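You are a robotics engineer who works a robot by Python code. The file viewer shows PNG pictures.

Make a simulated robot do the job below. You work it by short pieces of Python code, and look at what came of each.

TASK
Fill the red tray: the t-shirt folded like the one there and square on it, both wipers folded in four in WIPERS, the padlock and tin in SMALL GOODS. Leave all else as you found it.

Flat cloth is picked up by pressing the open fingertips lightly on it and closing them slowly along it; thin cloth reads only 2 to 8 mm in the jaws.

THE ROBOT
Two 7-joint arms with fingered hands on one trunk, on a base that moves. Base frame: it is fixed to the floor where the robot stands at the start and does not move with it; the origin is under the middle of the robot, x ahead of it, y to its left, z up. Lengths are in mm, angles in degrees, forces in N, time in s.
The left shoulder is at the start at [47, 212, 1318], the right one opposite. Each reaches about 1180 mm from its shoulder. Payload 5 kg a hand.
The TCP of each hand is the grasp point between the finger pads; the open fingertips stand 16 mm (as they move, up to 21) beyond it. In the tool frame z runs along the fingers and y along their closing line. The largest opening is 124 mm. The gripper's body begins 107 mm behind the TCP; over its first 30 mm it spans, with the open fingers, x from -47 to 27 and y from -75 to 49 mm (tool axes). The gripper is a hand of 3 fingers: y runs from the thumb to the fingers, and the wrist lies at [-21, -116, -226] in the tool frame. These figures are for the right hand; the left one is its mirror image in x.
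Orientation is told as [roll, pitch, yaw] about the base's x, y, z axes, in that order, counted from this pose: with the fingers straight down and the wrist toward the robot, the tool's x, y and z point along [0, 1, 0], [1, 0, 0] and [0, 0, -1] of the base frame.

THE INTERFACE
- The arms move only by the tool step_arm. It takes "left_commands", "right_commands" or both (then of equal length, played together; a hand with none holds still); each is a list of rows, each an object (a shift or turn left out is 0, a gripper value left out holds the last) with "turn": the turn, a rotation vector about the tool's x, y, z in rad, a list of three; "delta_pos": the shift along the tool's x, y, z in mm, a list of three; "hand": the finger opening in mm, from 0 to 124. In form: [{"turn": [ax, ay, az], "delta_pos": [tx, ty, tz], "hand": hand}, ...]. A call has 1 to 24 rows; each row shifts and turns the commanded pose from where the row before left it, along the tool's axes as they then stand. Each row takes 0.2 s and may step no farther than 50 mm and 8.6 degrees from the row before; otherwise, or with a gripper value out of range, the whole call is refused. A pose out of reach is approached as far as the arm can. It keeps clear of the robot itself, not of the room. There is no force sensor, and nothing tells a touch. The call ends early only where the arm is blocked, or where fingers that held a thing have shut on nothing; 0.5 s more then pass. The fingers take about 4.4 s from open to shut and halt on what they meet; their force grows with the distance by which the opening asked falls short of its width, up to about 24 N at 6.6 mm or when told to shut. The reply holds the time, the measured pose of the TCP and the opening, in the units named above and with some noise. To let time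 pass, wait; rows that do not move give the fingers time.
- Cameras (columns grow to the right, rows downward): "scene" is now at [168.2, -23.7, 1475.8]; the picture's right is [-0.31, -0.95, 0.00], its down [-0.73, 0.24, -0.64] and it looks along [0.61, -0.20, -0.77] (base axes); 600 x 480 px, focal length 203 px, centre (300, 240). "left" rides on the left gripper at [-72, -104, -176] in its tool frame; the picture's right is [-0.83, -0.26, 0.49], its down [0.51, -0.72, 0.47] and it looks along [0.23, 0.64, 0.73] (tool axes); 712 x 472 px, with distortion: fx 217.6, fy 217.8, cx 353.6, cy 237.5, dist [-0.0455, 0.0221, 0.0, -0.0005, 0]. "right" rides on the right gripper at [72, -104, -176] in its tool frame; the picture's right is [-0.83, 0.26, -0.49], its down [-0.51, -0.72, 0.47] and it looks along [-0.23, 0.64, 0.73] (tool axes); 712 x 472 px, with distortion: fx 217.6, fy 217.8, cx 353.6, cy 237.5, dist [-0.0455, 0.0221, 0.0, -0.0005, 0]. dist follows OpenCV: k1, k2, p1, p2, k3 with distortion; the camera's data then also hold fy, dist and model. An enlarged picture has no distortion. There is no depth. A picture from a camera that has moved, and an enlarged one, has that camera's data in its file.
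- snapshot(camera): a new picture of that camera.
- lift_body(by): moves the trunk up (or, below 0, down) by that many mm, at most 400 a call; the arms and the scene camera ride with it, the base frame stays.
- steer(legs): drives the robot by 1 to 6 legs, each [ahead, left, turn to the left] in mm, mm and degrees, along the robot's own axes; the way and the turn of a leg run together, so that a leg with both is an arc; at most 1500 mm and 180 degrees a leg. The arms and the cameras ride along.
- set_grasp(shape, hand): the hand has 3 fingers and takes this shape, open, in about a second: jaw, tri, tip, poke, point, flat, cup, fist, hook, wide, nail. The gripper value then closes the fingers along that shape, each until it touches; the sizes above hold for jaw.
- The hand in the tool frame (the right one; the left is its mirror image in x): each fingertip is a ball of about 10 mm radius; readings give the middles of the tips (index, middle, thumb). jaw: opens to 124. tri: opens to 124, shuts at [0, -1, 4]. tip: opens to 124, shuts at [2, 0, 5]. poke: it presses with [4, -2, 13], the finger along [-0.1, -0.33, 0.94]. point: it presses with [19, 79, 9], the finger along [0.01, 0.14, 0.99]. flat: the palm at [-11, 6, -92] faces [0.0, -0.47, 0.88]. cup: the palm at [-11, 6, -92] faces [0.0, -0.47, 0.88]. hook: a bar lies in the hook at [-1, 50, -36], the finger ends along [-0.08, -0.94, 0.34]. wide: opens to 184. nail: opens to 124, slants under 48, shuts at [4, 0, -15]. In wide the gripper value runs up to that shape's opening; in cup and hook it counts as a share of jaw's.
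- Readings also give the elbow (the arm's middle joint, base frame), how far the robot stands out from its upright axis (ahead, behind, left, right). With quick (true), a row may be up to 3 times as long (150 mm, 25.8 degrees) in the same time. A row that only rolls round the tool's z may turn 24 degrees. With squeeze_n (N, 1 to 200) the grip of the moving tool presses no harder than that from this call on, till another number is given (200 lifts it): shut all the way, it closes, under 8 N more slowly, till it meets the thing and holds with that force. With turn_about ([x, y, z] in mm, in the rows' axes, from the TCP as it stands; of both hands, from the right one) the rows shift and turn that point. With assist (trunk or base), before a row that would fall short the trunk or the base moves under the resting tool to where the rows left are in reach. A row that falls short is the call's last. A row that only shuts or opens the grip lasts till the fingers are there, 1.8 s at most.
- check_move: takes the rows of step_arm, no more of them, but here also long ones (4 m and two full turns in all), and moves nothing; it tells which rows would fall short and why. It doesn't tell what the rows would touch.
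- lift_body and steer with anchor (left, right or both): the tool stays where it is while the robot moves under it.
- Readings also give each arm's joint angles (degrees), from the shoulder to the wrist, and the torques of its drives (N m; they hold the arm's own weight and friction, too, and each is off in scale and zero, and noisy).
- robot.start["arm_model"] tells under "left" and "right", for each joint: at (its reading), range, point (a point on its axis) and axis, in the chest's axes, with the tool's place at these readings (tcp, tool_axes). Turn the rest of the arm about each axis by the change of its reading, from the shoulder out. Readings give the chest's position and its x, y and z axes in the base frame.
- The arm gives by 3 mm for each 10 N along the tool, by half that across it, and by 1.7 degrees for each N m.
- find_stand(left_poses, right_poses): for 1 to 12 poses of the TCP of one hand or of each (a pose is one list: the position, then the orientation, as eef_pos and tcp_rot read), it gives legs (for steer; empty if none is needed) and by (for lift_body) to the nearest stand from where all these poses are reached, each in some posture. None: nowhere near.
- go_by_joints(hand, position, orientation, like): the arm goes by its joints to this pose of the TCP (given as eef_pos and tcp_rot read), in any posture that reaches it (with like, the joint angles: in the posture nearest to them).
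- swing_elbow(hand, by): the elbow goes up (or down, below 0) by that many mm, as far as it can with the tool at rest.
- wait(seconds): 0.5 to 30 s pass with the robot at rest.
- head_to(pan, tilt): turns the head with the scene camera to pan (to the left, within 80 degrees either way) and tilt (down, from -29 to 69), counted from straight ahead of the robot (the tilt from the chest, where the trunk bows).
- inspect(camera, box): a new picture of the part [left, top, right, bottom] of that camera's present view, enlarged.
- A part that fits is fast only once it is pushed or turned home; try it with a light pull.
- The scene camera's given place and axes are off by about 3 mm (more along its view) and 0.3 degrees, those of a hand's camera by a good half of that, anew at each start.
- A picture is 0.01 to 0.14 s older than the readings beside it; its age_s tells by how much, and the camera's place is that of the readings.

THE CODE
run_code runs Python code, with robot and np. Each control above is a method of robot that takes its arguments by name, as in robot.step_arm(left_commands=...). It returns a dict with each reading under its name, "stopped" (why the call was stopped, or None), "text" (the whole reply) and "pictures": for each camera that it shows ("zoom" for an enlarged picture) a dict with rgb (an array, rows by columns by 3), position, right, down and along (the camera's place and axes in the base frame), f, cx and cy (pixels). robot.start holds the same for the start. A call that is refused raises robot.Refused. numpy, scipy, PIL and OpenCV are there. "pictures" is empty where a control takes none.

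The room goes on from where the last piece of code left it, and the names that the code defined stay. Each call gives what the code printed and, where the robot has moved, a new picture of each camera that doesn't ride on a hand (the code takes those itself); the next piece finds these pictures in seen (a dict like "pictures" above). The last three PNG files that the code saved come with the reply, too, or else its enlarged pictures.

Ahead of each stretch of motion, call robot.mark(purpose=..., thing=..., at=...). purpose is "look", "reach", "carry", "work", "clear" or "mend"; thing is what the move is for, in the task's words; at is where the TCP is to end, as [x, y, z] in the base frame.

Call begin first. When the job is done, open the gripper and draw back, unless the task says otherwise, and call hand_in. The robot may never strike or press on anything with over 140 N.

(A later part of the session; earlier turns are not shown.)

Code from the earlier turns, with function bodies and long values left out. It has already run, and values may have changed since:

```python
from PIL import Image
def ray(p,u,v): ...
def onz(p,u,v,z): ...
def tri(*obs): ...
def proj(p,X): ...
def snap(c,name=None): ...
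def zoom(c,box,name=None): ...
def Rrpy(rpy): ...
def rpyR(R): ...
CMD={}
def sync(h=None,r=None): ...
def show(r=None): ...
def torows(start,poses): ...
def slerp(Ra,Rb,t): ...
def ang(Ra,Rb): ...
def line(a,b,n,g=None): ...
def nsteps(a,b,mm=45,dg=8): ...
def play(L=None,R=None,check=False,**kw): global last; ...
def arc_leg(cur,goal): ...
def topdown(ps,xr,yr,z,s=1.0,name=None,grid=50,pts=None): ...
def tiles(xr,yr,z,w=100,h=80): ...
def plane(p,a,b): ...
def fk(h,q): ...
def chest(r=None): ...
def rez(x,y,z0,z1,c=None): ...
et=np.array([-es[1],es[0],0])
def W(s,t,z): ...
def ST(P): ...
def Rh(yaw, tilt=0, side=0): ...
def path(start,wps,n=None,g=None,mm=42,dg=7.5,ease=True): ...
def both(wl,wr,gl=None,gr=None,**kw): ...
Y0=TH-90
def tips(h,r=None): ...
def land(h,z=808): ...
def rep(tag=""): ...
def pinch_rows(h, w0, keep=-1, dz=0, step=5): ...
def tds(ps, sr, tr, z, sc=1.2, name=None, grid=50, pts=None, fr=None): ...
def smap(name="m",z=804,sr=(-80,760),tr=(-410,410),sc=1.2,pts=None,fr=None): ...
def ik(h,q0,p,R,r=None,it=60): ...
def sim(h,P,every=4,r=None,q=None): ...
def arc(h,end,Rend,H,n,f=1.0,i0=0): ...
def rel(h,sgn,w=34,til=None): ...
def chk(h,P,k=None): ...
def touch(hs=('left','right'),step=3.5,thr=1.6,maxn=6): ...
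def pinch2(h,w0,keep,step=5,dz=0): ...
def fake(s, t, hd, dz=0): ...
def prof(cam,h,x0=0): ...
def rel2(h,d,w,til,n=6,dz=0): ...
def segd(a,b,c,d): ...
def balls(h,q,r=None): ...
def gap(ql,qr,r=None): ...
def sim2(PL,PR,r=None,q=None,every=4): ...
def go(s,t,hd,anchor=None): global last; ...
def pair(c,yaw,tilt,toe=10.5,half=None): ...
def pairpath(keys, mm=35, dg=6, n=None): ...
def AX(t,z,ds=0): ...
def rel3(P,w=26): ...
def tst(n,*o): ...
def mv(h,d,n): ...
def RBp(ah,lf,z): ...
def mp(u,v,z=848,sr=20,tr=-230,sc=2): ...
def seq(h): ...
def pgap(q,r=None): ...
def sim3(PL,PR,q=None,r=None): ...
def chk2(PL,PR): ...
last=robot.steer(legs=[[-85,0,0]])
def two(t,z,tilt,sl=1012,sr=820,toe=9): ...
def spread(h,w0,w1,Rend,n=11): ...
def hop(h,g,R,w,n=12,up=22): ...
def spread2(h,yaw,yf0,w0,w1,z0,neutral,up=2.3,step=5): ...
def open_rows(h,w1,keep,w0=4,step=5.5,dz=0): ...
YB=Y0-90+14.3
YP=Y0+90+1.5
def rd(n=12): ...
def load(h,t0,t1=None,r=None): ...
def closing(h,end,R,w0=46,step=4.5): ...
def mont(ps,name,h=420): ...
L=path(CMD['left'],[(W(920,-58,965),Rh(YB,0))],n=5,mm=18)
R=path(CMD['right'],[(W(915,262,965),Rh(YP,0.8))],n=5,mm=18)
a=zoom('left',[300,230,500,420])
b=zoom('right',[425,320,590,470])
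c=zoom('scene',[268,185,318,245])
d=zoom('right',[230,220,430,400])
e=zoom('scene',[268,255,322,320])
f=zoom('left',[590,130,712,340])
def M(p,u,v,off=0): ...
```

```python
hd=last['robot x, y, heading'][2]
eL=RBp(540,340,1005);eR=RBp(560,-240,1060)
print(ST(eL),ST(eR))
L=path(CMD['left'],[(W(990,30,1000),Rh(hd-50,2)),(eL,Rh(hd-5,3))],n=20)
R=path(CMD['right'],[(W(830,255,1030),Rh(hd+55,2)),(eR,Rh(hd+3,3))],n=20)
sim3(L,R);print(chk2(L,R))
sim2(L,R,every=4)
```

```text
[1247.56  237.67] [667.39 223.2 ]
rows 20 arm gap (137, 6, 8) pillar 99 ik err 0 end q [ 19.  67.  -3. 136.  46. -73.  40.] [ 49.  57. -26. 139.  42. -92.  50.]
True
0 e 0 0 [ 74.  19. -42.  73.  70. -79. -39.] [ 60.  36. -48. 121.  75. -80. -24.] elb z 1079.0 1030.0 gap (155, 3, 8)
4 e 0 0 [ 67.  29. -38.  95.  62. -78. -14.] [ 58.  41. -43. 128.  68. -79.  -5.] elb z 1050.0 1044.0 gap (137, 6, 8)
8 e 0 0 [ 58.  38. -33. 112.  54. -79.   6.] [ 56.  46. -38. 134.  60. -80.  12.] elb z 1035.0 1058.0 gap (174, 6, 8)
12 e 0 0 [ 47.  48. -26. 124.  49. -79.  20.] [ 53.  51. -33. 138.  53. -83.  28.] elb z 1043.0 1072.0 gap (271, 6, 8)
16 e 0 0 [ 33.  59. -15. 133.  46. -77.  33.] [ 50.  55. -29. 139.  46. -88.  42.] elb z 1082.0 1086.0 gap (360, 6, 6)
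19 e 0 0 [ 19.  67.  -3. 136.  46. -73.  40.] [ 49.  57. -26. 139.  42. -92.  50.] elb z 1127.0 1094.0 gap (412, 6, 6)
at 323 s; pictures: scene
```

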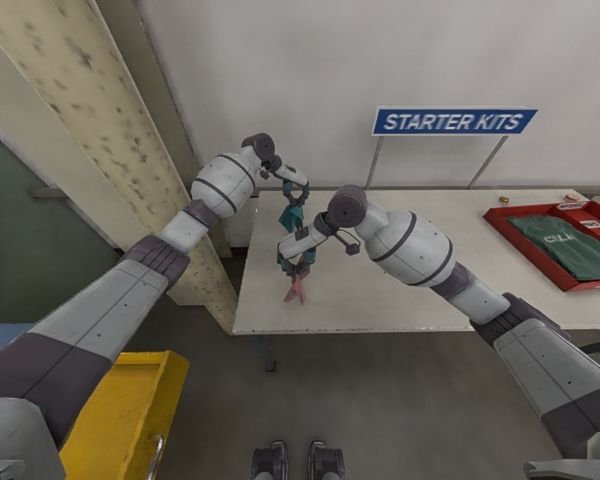

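```python
eL=RBp(650,170,1005);eR=RBp(620,-240,1060)
L=path(CMD['left'],[(W(985,10,995),Rh(hd-45,2)),(eL,Rh(hd-5,3))],n=17)
R=path(CMD['right'],[(W(800,230,1030),Rh(hd+52,2)),(eR,Rh(hd+3,3))],n=17)
sim3(L,R)
if chk2(L,R):
    robot.mark(purpose="carry",thing="wipers",at=list(eR))
    play(L,R);rep()
    if not last['stopped']:
        robot.mark(purpose="carry",thing="wipers",at=list(W(-500,110,1060)))
        go(-225,705,4)
pl=snap('left','l');pr=snap('right','r')
```

```text
rows 17 arm gap (153, 6, 8) pillar 100 ik err 0 end q [ 51.  39. -31. 126.  30. -92.  41.] [ 54.  52. -29. 130.  42. -91.  46.]
 left cmd [2345.82  292.9  1005.  ] err [-1.12 -0.6  -0.9 ] rot [ 0.1  0.1 -0. ] w 2.2 tipz [4.7 2.9 0.1] tq [32.54, 3.65, 14.96, 12.8, -0.39, 0.62, 0.58]
 right cmd [1934.78  299.97 1060.  ] err [-0.68 -0.27 -1.  ] rot [ 0.  -0.1  0.2] w 3.0 tipz [5.  4.1 2.1] tq [33.79, 22.58, 16.62, 9.11, -0.84, 1.21, 0.02]
leg [   42. -1140.     5.]
t 337.4 stopped: None base [1018.0, 771.8, -80.7] chest [1021.3, 742.8, 1324.3]
  left [1287.5, 156.5, 1004.3] [0.2, -2.8, -85.8] w 1.9 elb [1556.0, 577.0, 1012.0] q [51.2, 39.5, -32.0, 125.4, 30.0, -92.5, 41.0]
  right [878.9, 119.9, 1059.5] [-0.1, -3.2, -77.5] w 3.0 elb [481.1, 435.1, 1087.0] q [54.0, 52.7, -29.8, 130.4, 41.5, -90.3, 45.5]
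stand [-217.17  693.94]
at 338 s; pictures: scene, l.png, r.png
```

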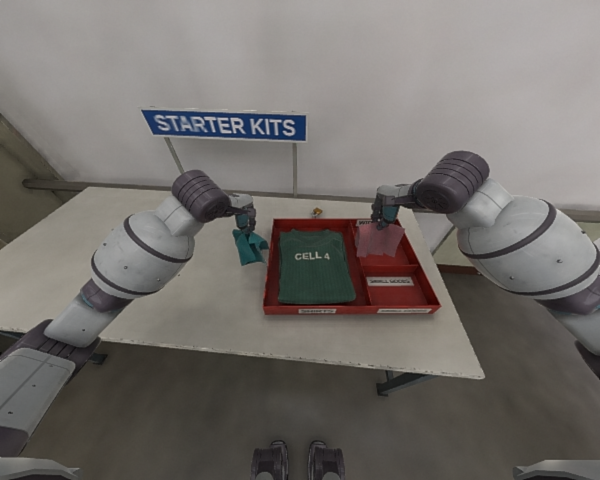

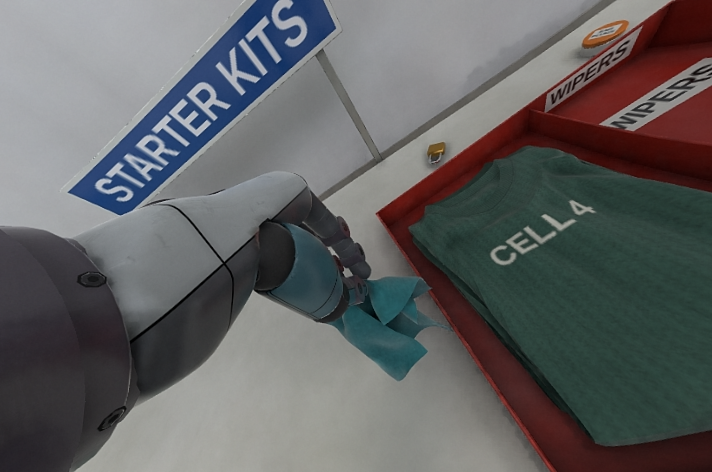

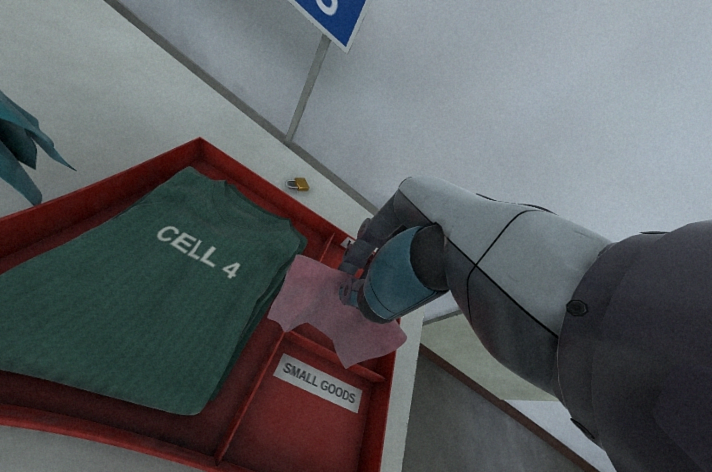

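```python
print(last['left_fingertips'],last['right_fingertips'])
zc=zoom('scene',[335,195,455,325]);zb=zoom('scene',[220,205,285,275]);zr=zoom('right',[250,220,430,400]);zl=zoom('left',[310,250,470,400])
mont([zc,zr],'m1',600);mont([zb,zl],'m2',500)
print(zc['rgb'].shape,zr['rgb'].shape)
T=smap("m3",863,(-680,-280),(-330,280),1.5)
```

```text
[[-11.4, 10.8, 4.7], [15.2, 7.0, 2.4], [-0.8, -4.9, 0.1]] [[10.1, 11.7, 5.0], [-14.5, 9.8, 4.1], [1.6, -7.0, 2.1]]
(480, 600, 3) (475, 712, 3)
at 339 s; pictures: m1.png, m2.png, m3.png
```

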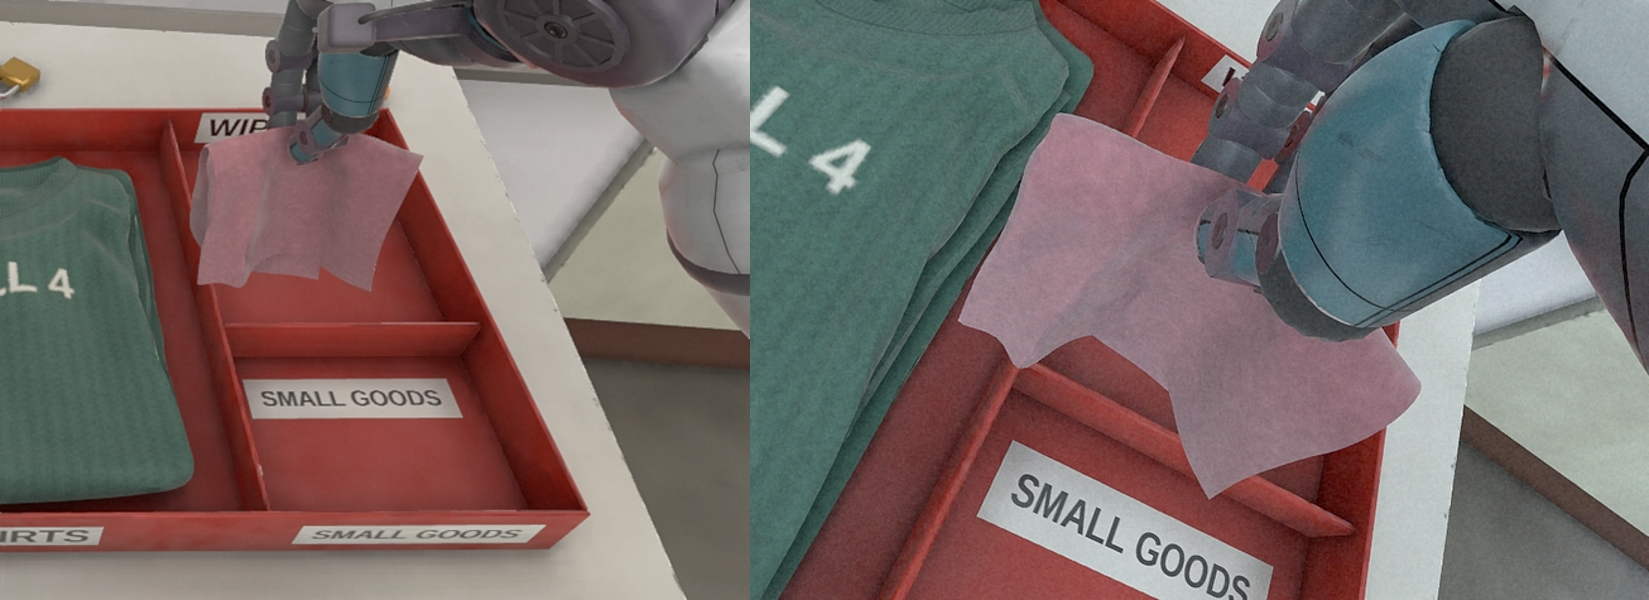

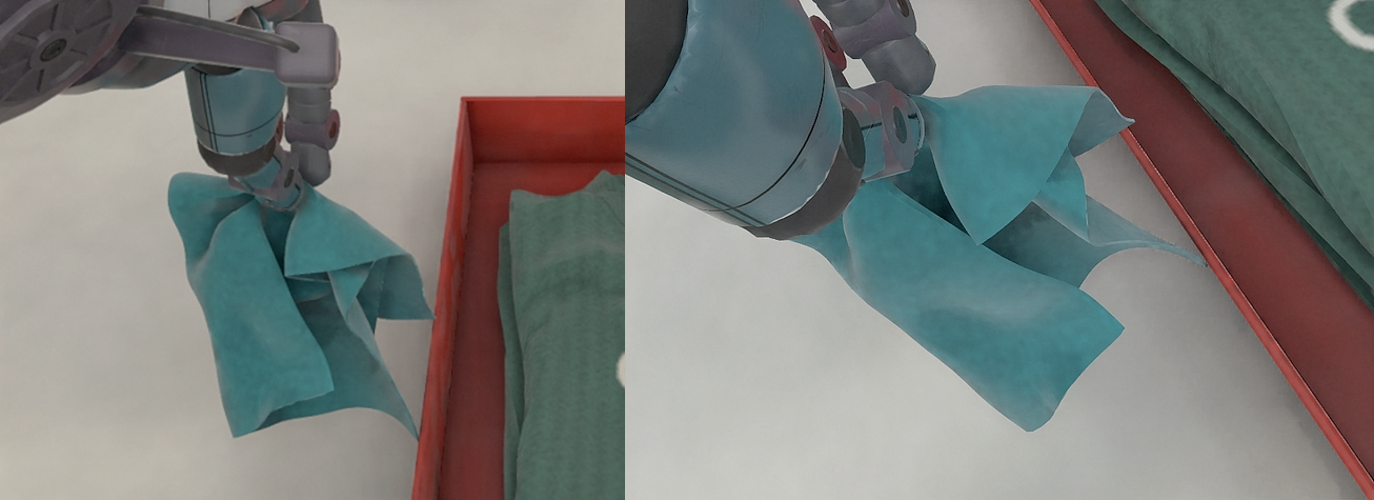

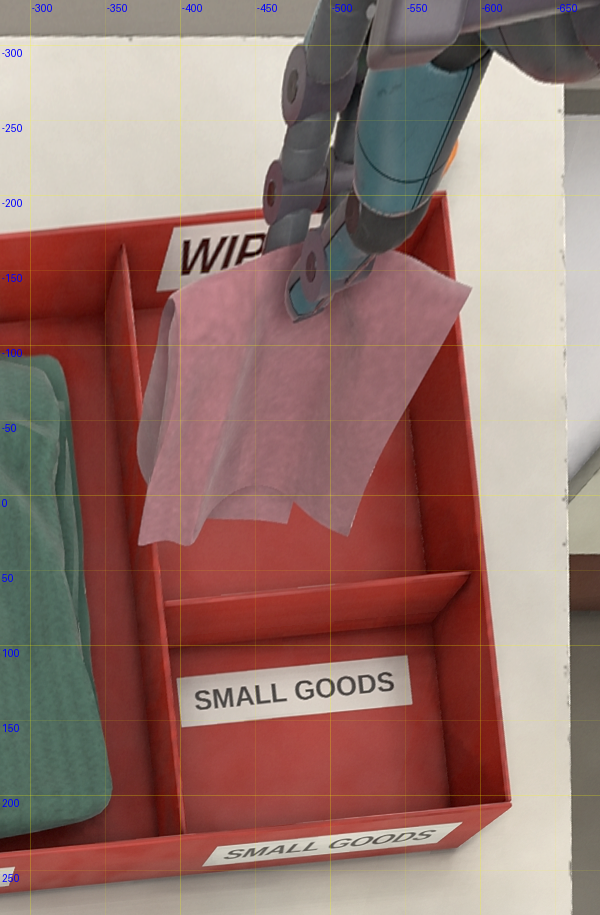

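```python
def M2(p,u,v,off=0,H=600):
    k=p['rgb'].shape[0]/H;return (p,(u-off)*k,v*k)
tst("div R",M2(zc,480,323),M2(zr,1353,527,750))
tst("div L",M2(zc,227,325),M2(zr,1020,366,750))
tst("long far",M2(zc,170,120),M2(zr,1183,36,750))
tst("label TL",M2(zc,243,380),M2(zr,1011,440,750))
tst("label TR",M2(zc,448,378),M2(zr,1274,568,750))
tst("pink nl",M2(zc,197,284),M2(zr,958,320,750))
tst("pink nl2",M2(zc,245,287),M2(zr,1018,367,750))
tst("pink nr",M2(zc,371,291),M2(zr,1209,498,750))
tst("pink tr",M2(zc,423,155),M2(zr,1420,385,750))
tst("pink tl",M2(zc,204,148),M2(zr,1060,114,750))
print([ (np.round(ST(p)),round(p[2])) for p in tips('right')])
for nm,(u,v) in dict(farR=(388,109),nearR=(590,512)).items(): print(nm,[ST(onz(*M2(zc,u,v),z)) for z in (855,863)])
zz=zoom('left',[520,0,712,140],'zz')
```

```text
div R [-615.45   24.58] z 829.0 [1.6, 1.6]
div L [-396.98   56.89] z 842.3 [0.9, 0.9]
long far [-367.93 -193.66] z 841.5 [3.6, 3.6]
label TL [-421.6    73.37] z 787.4 [0.4, 0.4]
label TR [-597.94   53.98] z 786.5 [1.0, 1.0]
pink nl [-354.77   80.06] z 922.5 [0.4, 0.4]
pink nl2 [-385.73   85.12] z 930.3 [2.1, 2.1]
pink nr [-474.56   87.86] z 939.1 [0.4, 0.4]
pink tr [-475.14   62.76] z 1052.7 [1.4, 1.4]
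pink tl [-338.99   48.25] z 1032.8 [1.6, 1.6]
[(array([-387.,   42.]), 1055), (array([-411.,   40.]), 1056), (array([-398.,   60.]), 1057)]
farR [array([-581.29, -210.55]), array([-576.43, -201.17])]
nearR [array([-626.79,  201.56]), array([-621.34,  205.65])]
at 339 s; pictures: zz.png
```

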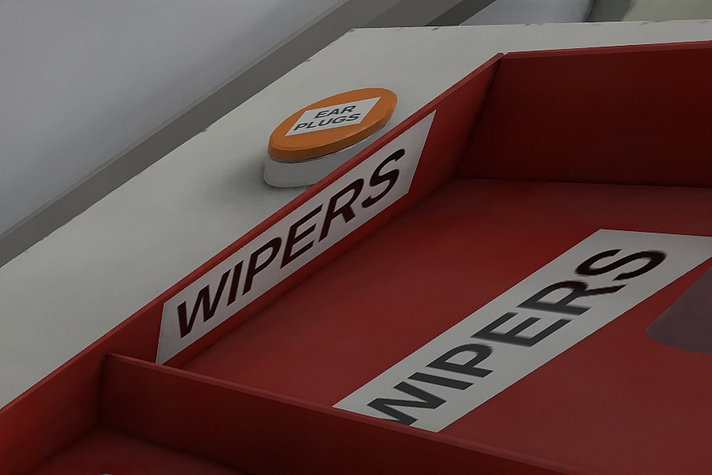

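```python
for nm,(a_,b_),zs in [("div R top",((480,323),(1353,527)),(845,852)),("div L top",((227,325),(1020,366)),(845,852)),("long far top",((170,120),(1183,36)),(845,852)),("label TL",((243,380),(1011,440)),(803,)),("label TR",((448,378),(1274,568)),(803,))]:
    for z in zs: print(nm,z,ST(onz(*M2(zc,*a_),z)),ST(onz(*M2(zr,*b_,750),z)))
print("div R bottom",ST(onz(*M2(zc,460,356),803)),"div L bottom",ST(onz(*M2(zc,232,357),803)))
tst("far right rim",M2(zc,388,109),(zz,502,53))
tst("long far top",M2(zc,170,120),(zz,107,353))
print("far right floor",ST(onz(zz,456,179,803)))
print("tin",ST(onz(zz,332,123,827)))
```

```text
div R top 845 [-603.49   37.59] [-606.44   30.12]
div R top 852 [-599.05   42.92] [-601.67   32.77]
div L top 845 [-397.02   59.23] [-395.74   57.37]
div L top 852 [-394.86   64.32] [-394.8    59.53]
long far top 845 [-368.17 -185.1 ] [-366.15 -194.69]
long far top 852 [-366.34 -177.31] [-365.75 -187.95]
label TL 803 [-417.01   83.57] [-418.49   76.87]
label TR 803 [-587.37   65.43] [-589.63   58.37]
div R bottom [-603.31   42.23] div L bottom [-410.49   61.59]
far right rim [-582.87 -214.68] z 853.5 [1.5, 1.5]
long far top [-369.34 -191.82] z 842.4 [2.6, 2.6]
far right floor [-573.06 -207.56]
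tin [-570.57 -280.94]
at 339 s; pictures: none, as the robot has not moved
```

```python
aT=np.array([np.sin(np.radians(6)),-np.cos(np.radians(6))]);lT=np.array([np.cos(np.radians(6)),np.sin(np.radians(6))])
D0=np.array([-504.,44.])   # middle of the divider between WIPERS and SMALL GOODS
def TW(u,v,z): q=D0+u*aT+v*lT;return W(q[0],q[1],z)
def TU(P): q=ST(P)-D0;return np.array([q@aT,q@lT])
Rp=Rh(Y0+16,0.5);Rb=Rh(Y0-3,0)
wr=[(TW(-55,22,1015),Rh(Y0+14,2)),(TW(-45,12,962),Rp),(TW(5,12,935),Rp),(TW(55,12,910),Rp),(TW(105,12,882),Rp),(TW(138,12,860),Rp),(TW(162,12,840),Rp)]
wl=[(W(100,175,992),Rh(Y0-2,2)),(W(130,195,952),Rb),(W(130,160,914),Rb),(W(130,110,884),Rb),(W(130,55,858),Rb),(W(130,0,838),Rb),(W(130,-25,828),Rb)]
L,R=both(wl,wr,mm=24)
print(len(L));sim3(L,R)
if chk2(L,R):
    robot.mark(purpose="carry",thing="wipers",at=list(TW(165,12,830)))
    play(L,R);rep()
pl=snap('left','l');pr=snap('right','r')
zc=zoom('scene',[335,195,455,291]);zb=zoom('scene',[170,205,285,297]);mont([zb,zc],'m1',560)
```

```text
21
rows 21 arm gap (259, 6, 6) pillar 1006 ik err 0 end q [ 45.  40. -30.  99.  34. -66.  22.] [ 51.  45. -34.  92.  43. -61.  16.]
 left cmd [1411.41   77.09  828.  ] err [ 0.19 -0.49  0.4 ] rot [ 0.    0.1  -0.05] w 1.5 tipz [5.5 2.4 0.8] tq [33.88, 6.3, 16.91, 16.24, -0.08, 0.79, 0.54]
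 right cmd [813.51 -53.12 840.  ] err [ 0.39  0.32 -0.5 ] rot [-0.2  -0.    0.05] w 3.0 tipz [5.  4.1 2.1] tq [39.94, 25.75, 17.85, 15.34, -0.14, 1.57, 0.01]
at 344 s; pictures: scene, l.png, r.png, m1.png
```

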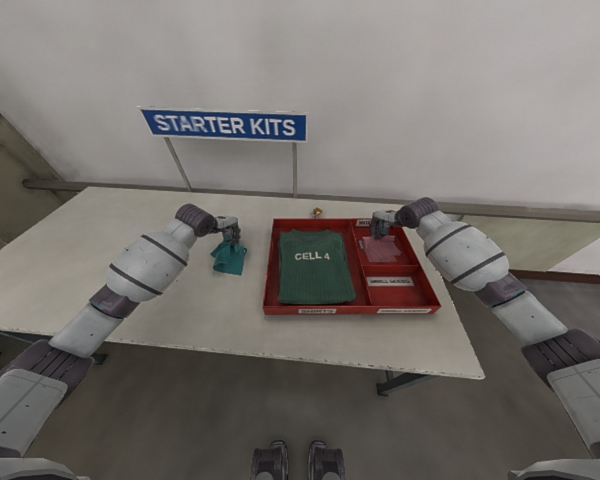

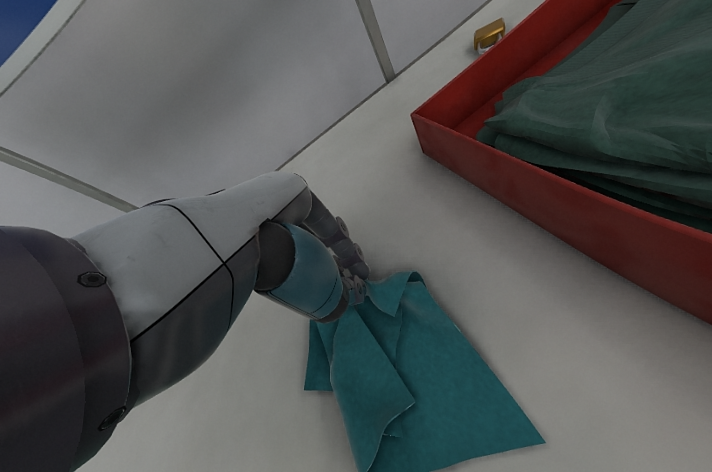

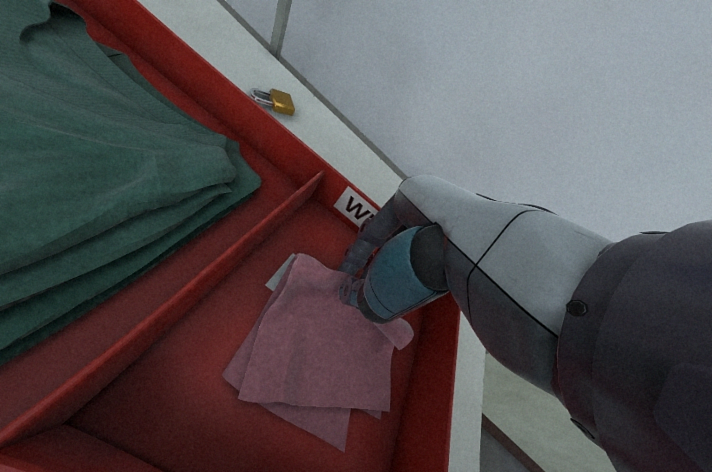

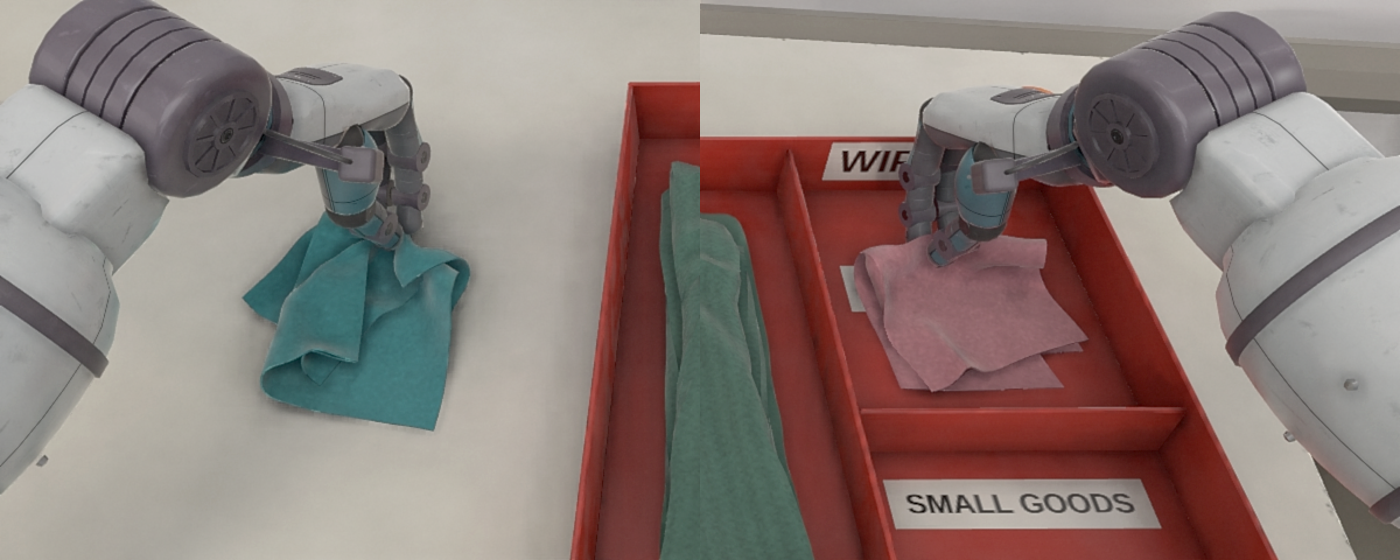

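```python
L=line(CMD['left'],(W(130,-32,821),Rb),2);R=line(CMD['right'],(TW(170,12,829),Rp),2)
sv=dict(CMD);CMD['left']=L[-1][:2];CMD['right']=R[-1][:2]
L+=open_rows('left',34,-0.6,2,dz=0);R+=open_rows('right',34,-1,4,dz=0)
CMD.update(sv)
L+=path(L[-1][:2],[(L[-1][0]+[0,0,25]-et*4,L[-1][1]),(L[-1][0]+[0,0,80],L[-1][1])],n=5,mm=22,g=40.)
R+=path(R[-1][:2],[(R[-1][0]+[0,0,28],R[-1][1]),(R[-1][0]+[0,0,85],R[-1][1])],n=5,mm=24,g=40.)
robot.mark(purpose="clear",thing="wipers",at=list(R[-1][0]))
play(L,R);rep()
pl=snap('left','l');pr=snap('right','r')
zc=zoom('scene',[335,205,435,285]);zb=zoom('scene',[185,215,275,287]);mont([zb,zc],'m1',560)
```

```text
left cmd [1411.99   60.5   901.  ] err [-0.39 -0.7  -0.  ] rot [0.   0.   0.05] w 38.1 tipz [4.7 4.9 4.3] tq [36.65, 6.48, 17.18, 15.59, 0.08, 0.69, 0.62]
 right cmd [819.93 -75.12 914.  ] err [-0.03  0.02  0.1 ] rot [-0.3  -0.1   0.05] w 40.3 tipz [5.2 5.  2.9] tq [44.26, 22.71, 17.89, 14.53, 0.09, 1.46, 0.01]
at 348 s; pictures: scene, l.png, r.png, m1.png
```

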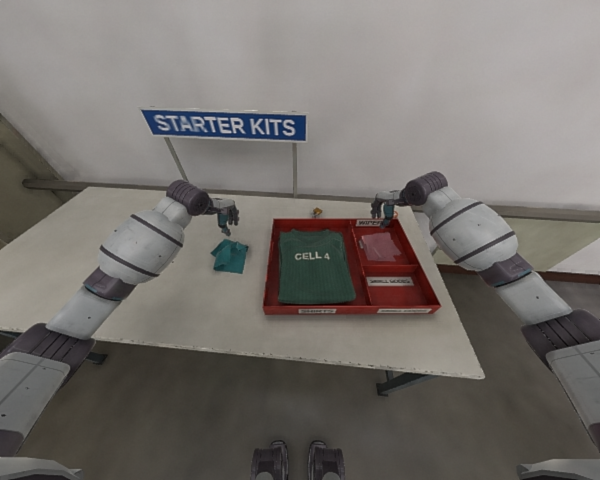

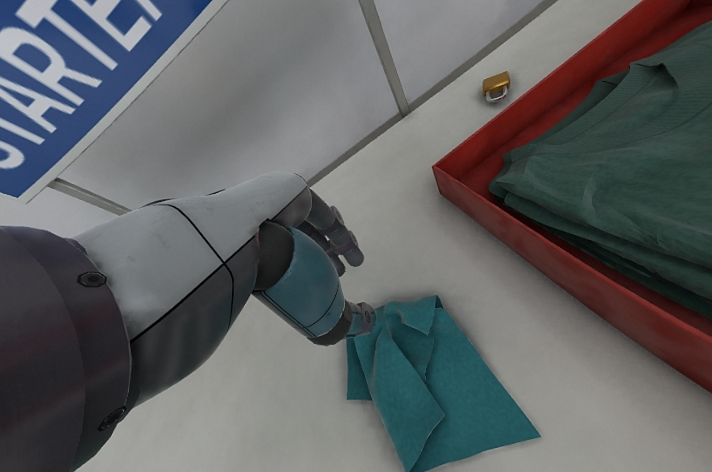

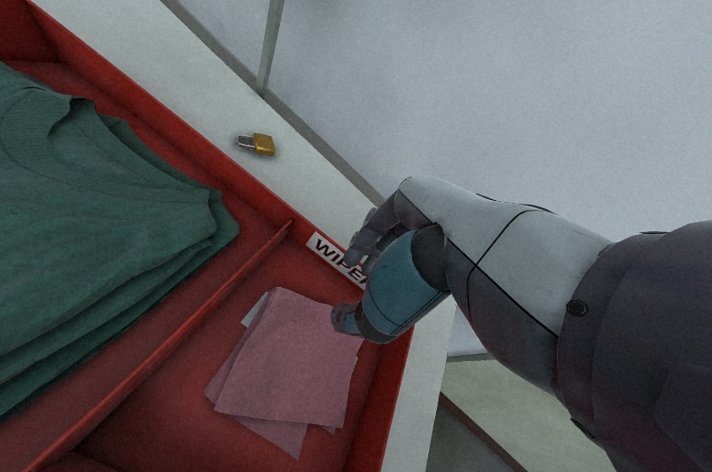

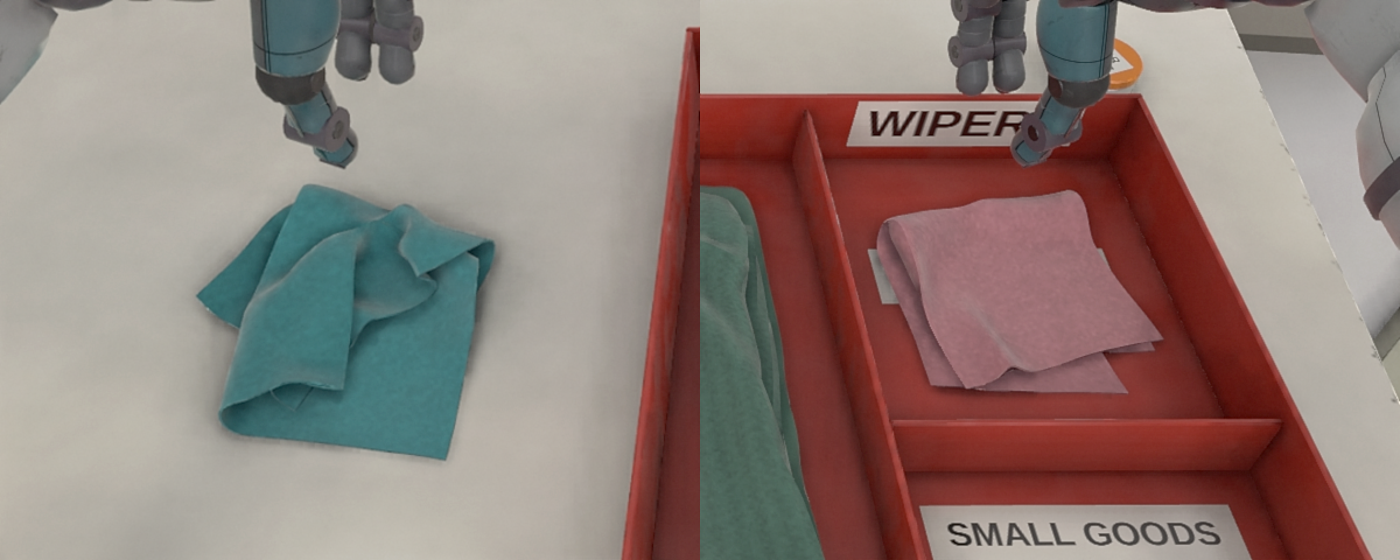

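```python
T=smap("m1",808,(20,260),(-90,150),3.4)
tds([zoom('left',[330,280,560,472])],(20,260),(-90,150),808,3.4,"m2")
T=smap("m3",810,(-620,-360),(-220,70),2.6)
```

```text
at 348 s; pictures: m1.png, m2.png, m3.png
```

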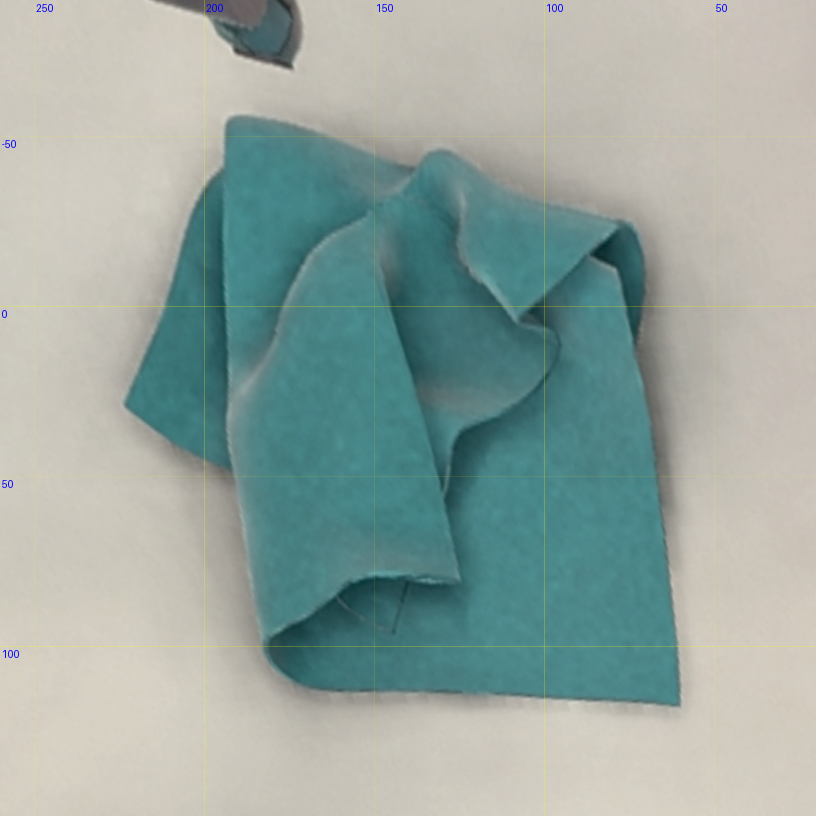

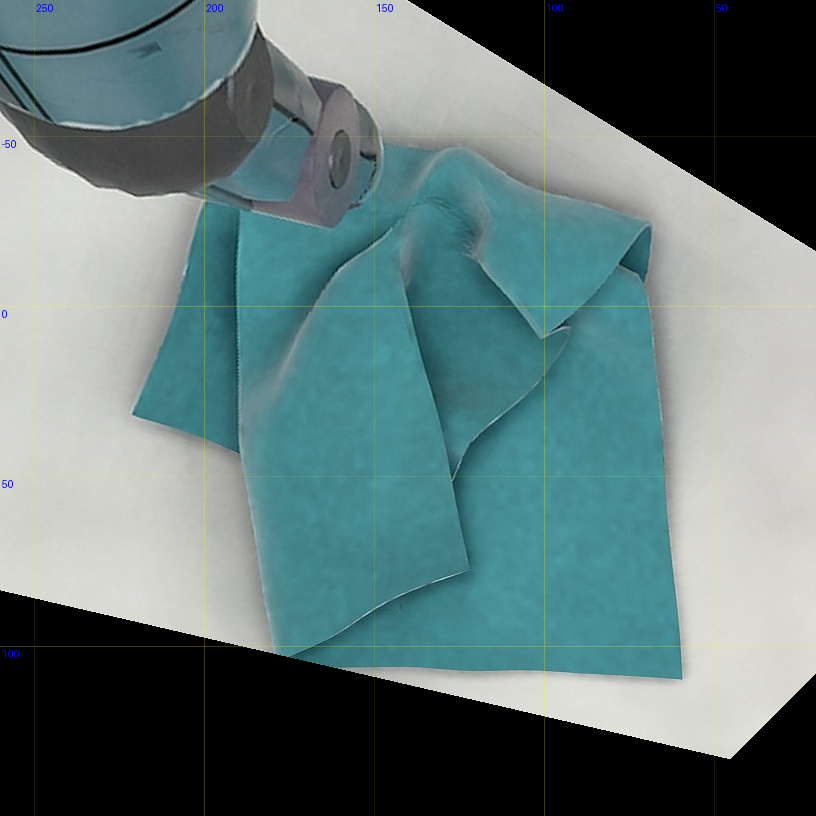

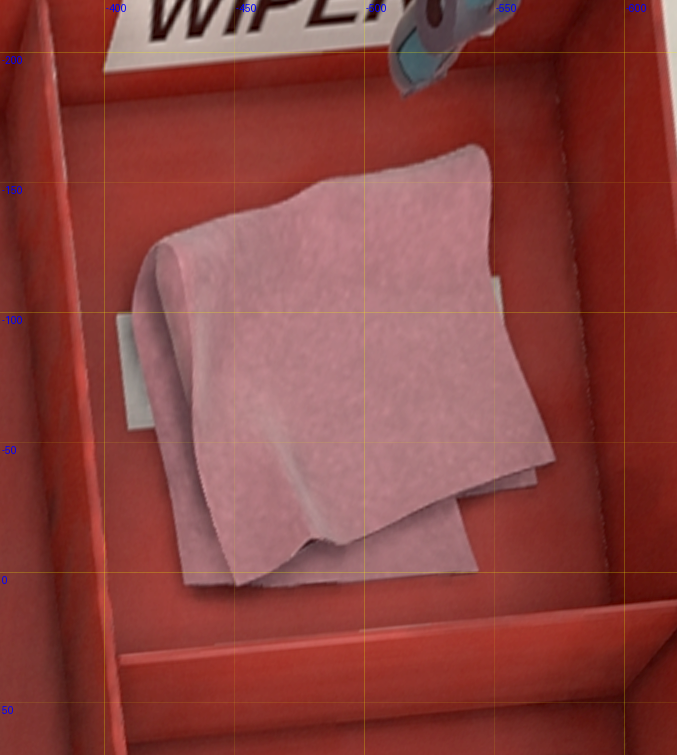

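```python
hd=last['robot x, y, heading'][2]
robot.mark(purpose="mend",thing="blue wiper",at=list(W(84,85,925)))
L,R=both([(RBp(690,270,925),Rh(hd-9,0.2))],[(RBp(720,-230,935),Rh(hd+9,0.7)),(RBp(615,-88,925),Rh(hd+8,0.7))],40.,40.)
print(len(L));sim3(L,R)
if chk2(L,R):
    play(L,R);go(172,700,0)
pl=snap('left','l');pr=snap('right','r')
tds([pr],(20,260),(-90,150),803,3.0,"m2",pts=land('right',803))
```

```text
9
rows 9 arm gap (214, 6, 6) pillar 1017 ik err 0 end q [ 44.  46. -26. 114.  38. -77.  27.] [ 49.  35. -43. 125.  22. -90.  46.]
leg [ 13. 389.  -6.]
t 354.2 stopped: None base [1404.1, 796.3, -86.2] chest [1409.8, 772.5, 1324.8]
  left [1723.9, 130.7, 924.1] [0.1, -0.2, -95.3] w 38.1 elb [1965.0, 613.0, 1021.0] q [44.0, 46.0, -26.3, 113.6, 37.8, -76.6, 27.4]
  right [1361.7, 182.6, 925.1] [-0.1, -0.5, -78.3] w 40.3 elb [963.0, 497.1, 979.0] q [49.1, 34.5, -43.0, 124.6, 22.2, -90.6, 45.5]
stand [169.7  693.15]
at 354 s; pictures: scene, l.png, r.png, m2.png
```

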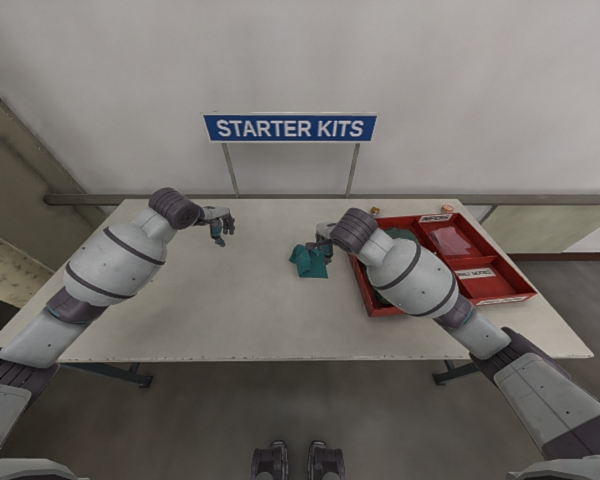

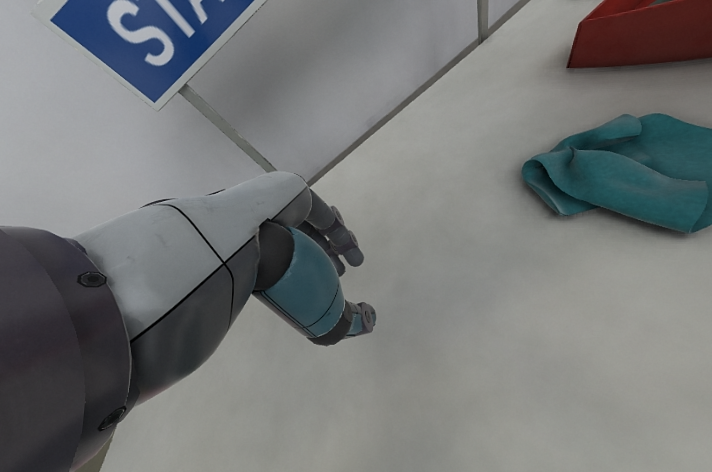

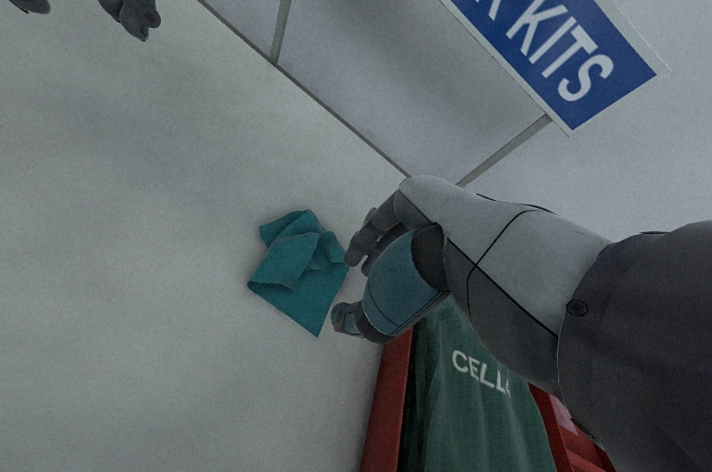

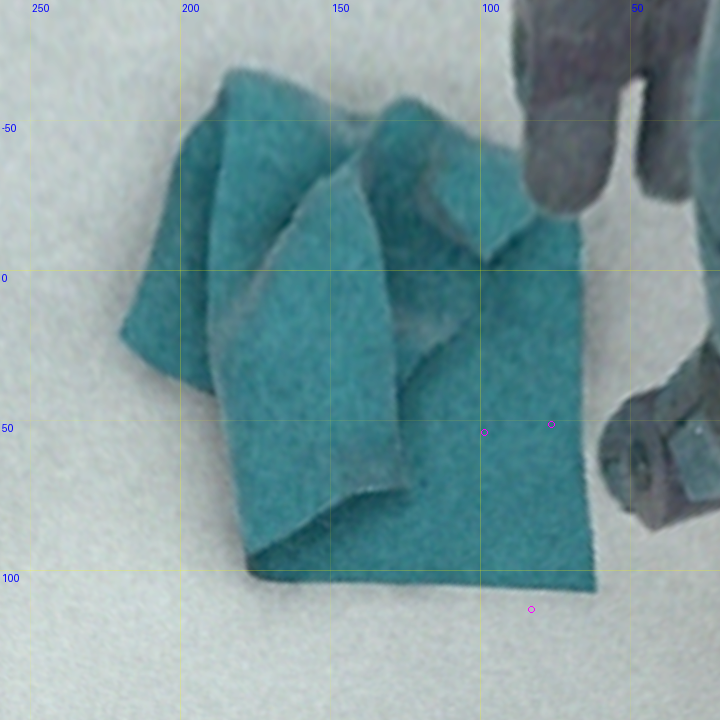

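```python
Rr=Rh(Y0+5,0.8);g=W(81,70,815.5)
robot.mark(purpose="mend",thing="blue wiper",at=list(g))
R=path(CMD['right'],[(g+[0,0,30],Rr),(g+[0,0,7],Rr)],mm=28,g=38.);R+=line(R[-1][:2],(g,Rr),2,38.)
play(None,R);rep()
print(last['right_fingertips'])
zr=zoom('right',[240,190,420,380],'zr')
```

```text
left cmd [1723.9  130.7  924.1] err [-0.2  0.9  0.8] rot [ 0.  0. -0.] w 38.1 tipz [4.7 4.9 4.3] tq [30.81, 7.83, 17.01, 13.81, -0.21, 0.79, 0.55]
 right cmd [1356.31  168.68  815.5 ] err [-0.61 -0.08  3.3 ] rot [-0.1   0.1  -0.05] w 38.9 tipz [5.1 4.5 3.2] tq [29.27, 11.41, 11.61, 13.76, -0.12, 0.46, -0.07]
[[7.4, 28.7, 5.1], [-14.7, 29.1, 4.5], [0.2, -29.6, 3.2]]
at 356 s; pictures: scene, zr.png
```

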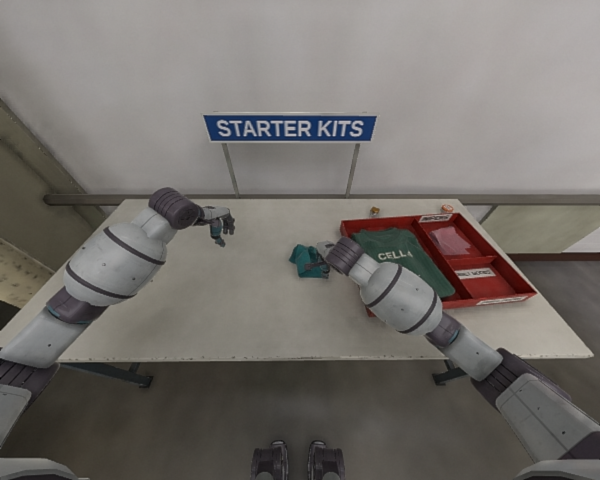

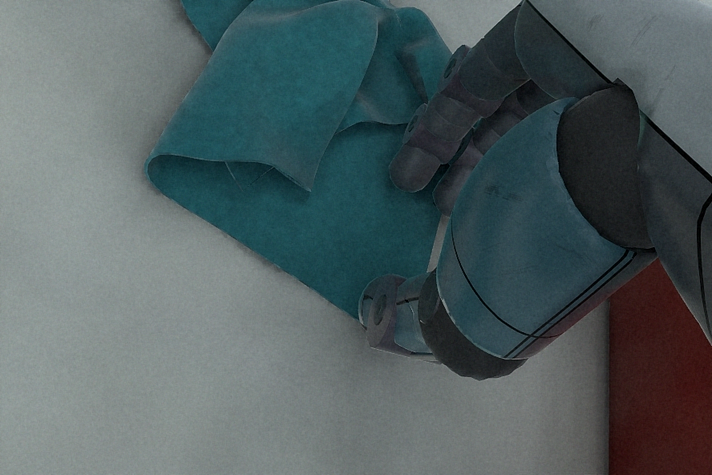

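```python
R=closing('right',W(81,70,816),Rr,w0=38)
play(None,R);print(last['right_grip_width'],last['right_fingertips'])
zr=zoom('right',[240,190,420,380],'zr')
R=path(CMD['right'],[(W(81,72,850),Rr),(W(85,85,950),Rh(Y0+7,3))],mm=22)
play(None,R);rep()
pr=snap('right','r');zb=zoom('scene',[260,215,360,295],'zb')
```

```text
7.0 [[7.6, 11.5, 4.4], [-16.2, 6.7, 1.9], [1.2, -3.7, -0.1]]
STOPPED time: 360.4
left_eef_pos: [1723.8, 130.6, 924.5]
left_tcp_rot: [0.1, -0.1, -95.3]
left_grip_width: 38.1
left_shape: jaw
left_fingertips: [[-9.8, 28.9, 4.7], [16.0, 30.3, 4.9], [1.2, -32.3, 4.3]]
left_joint angles: [44.0, 46.0, -26.3, 113.6, 37.9, -76.6, 27.4]
left_joint torques: [31.71, 7.87, 17.19, 14.52, -0.06, 0.61, 0.6]
left_elbow: [1965.0, 613.0, 1021.0]
right_eef_pos: [1358.1, 182.0, 940.8]
right_tcp_rot: [-0.2, -2.7, -79.7]
right_grip_width: 0.0
right_shape: jaw
right_fingertips: [[8.5, 6.4, 4.7], [-15.0, 4.2, 3.6], [-1.1, -4.9, 2.6]]
right_joint angles: [48.9, 34.6, -42.1, 126.5, 20.4, -91.5, 46.4]
right_joint torques: [34.28, 10.8, 14.02, 15.29, -0.81, 1.25, 0.13]
right_elbow: [961.9, 499.1, 978.0]
right joints allow a turn about the tool's z of: [30.0, -240.0]
trunk travel left (down, up): [-504.0, 59.0]
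robot x, y, heading: [1404.1, 796.3, -86.3]
stands out: [770.0, 260.0, 640.0, 560.0]
chest position: [1409.5, 772.4, 1324.3]
chest axes: [[0.0585, -0.9443, -0.3238], [0.9981, 0.0619, -0.0001], [0.0201, -0.3231, 0.9461]]
head pan, tilt: [0.1, 48.1]
stopped in row 8 (right hand): the held thing left the tool; the commanded pose is now the measured one
 left cmd [1723.8  130.6  924.5] err [0. 0. 0.] rot [ 0. -0. -0.] w 38.1 tipz [4.7 4.9 4.3] tq [31.71, 7.87, 17.19, 14.52, -0.06, 0.61, 0.6]
 right cmd [1358.1  182.   940.8] err [0. 0. 0.] rot [ 0. -0.  0.] w 0.0 tipz [4.7 3.6 2.6] tq [34.28, 10.8, 14.02, 15.29, -0.81, 1.25, 0.13]
at 360 s; pictures: scene, zr.png, r.png, zb.png
```

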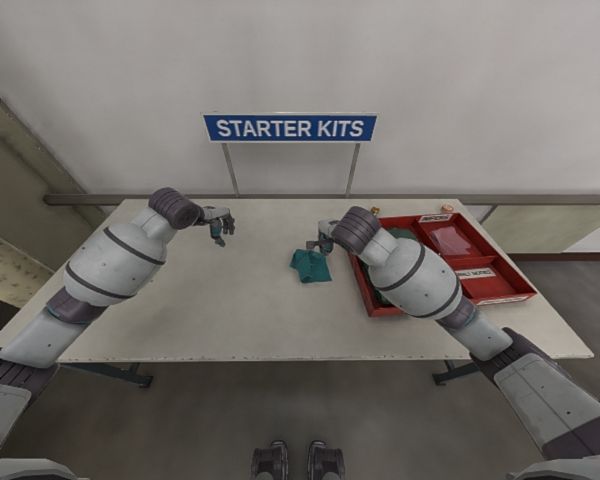

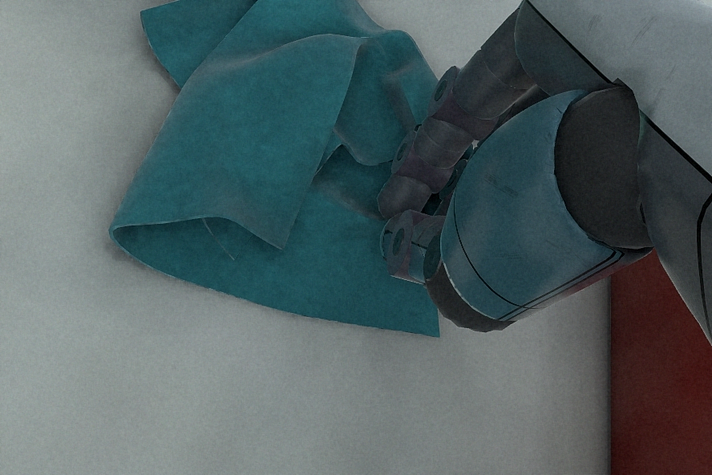

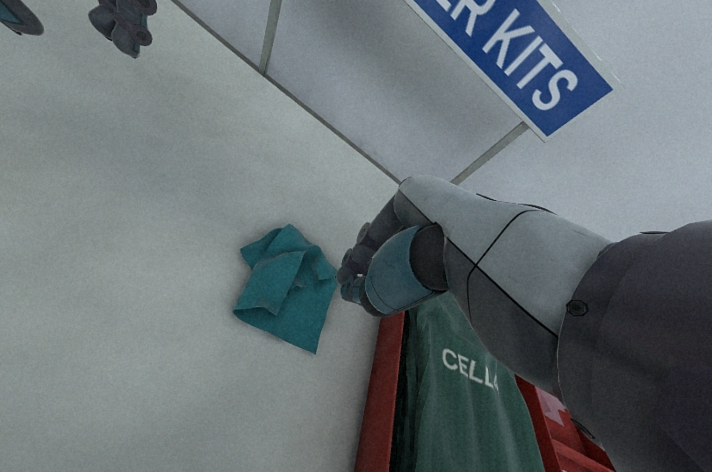

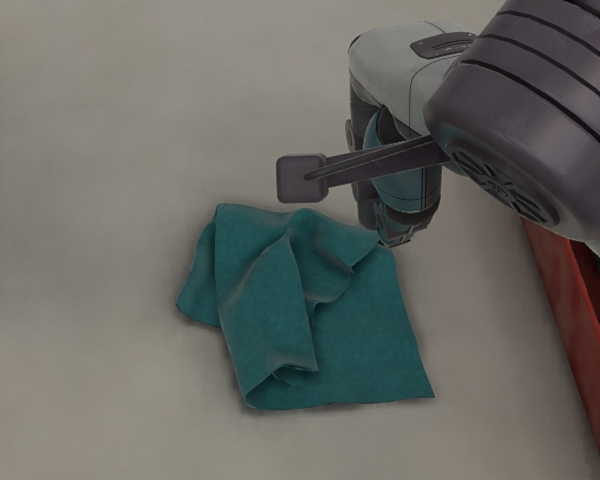

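```python
zr=zoom('right',[215,205,365,365],'zr')
tds([zr],(0,260),(-70,190),803,3.0,"m2")
zl=zoom('left',[480,90,712,290],'zl')
```

```text
at 360 s; pictures: zr.png, m2.png, zl.png
```

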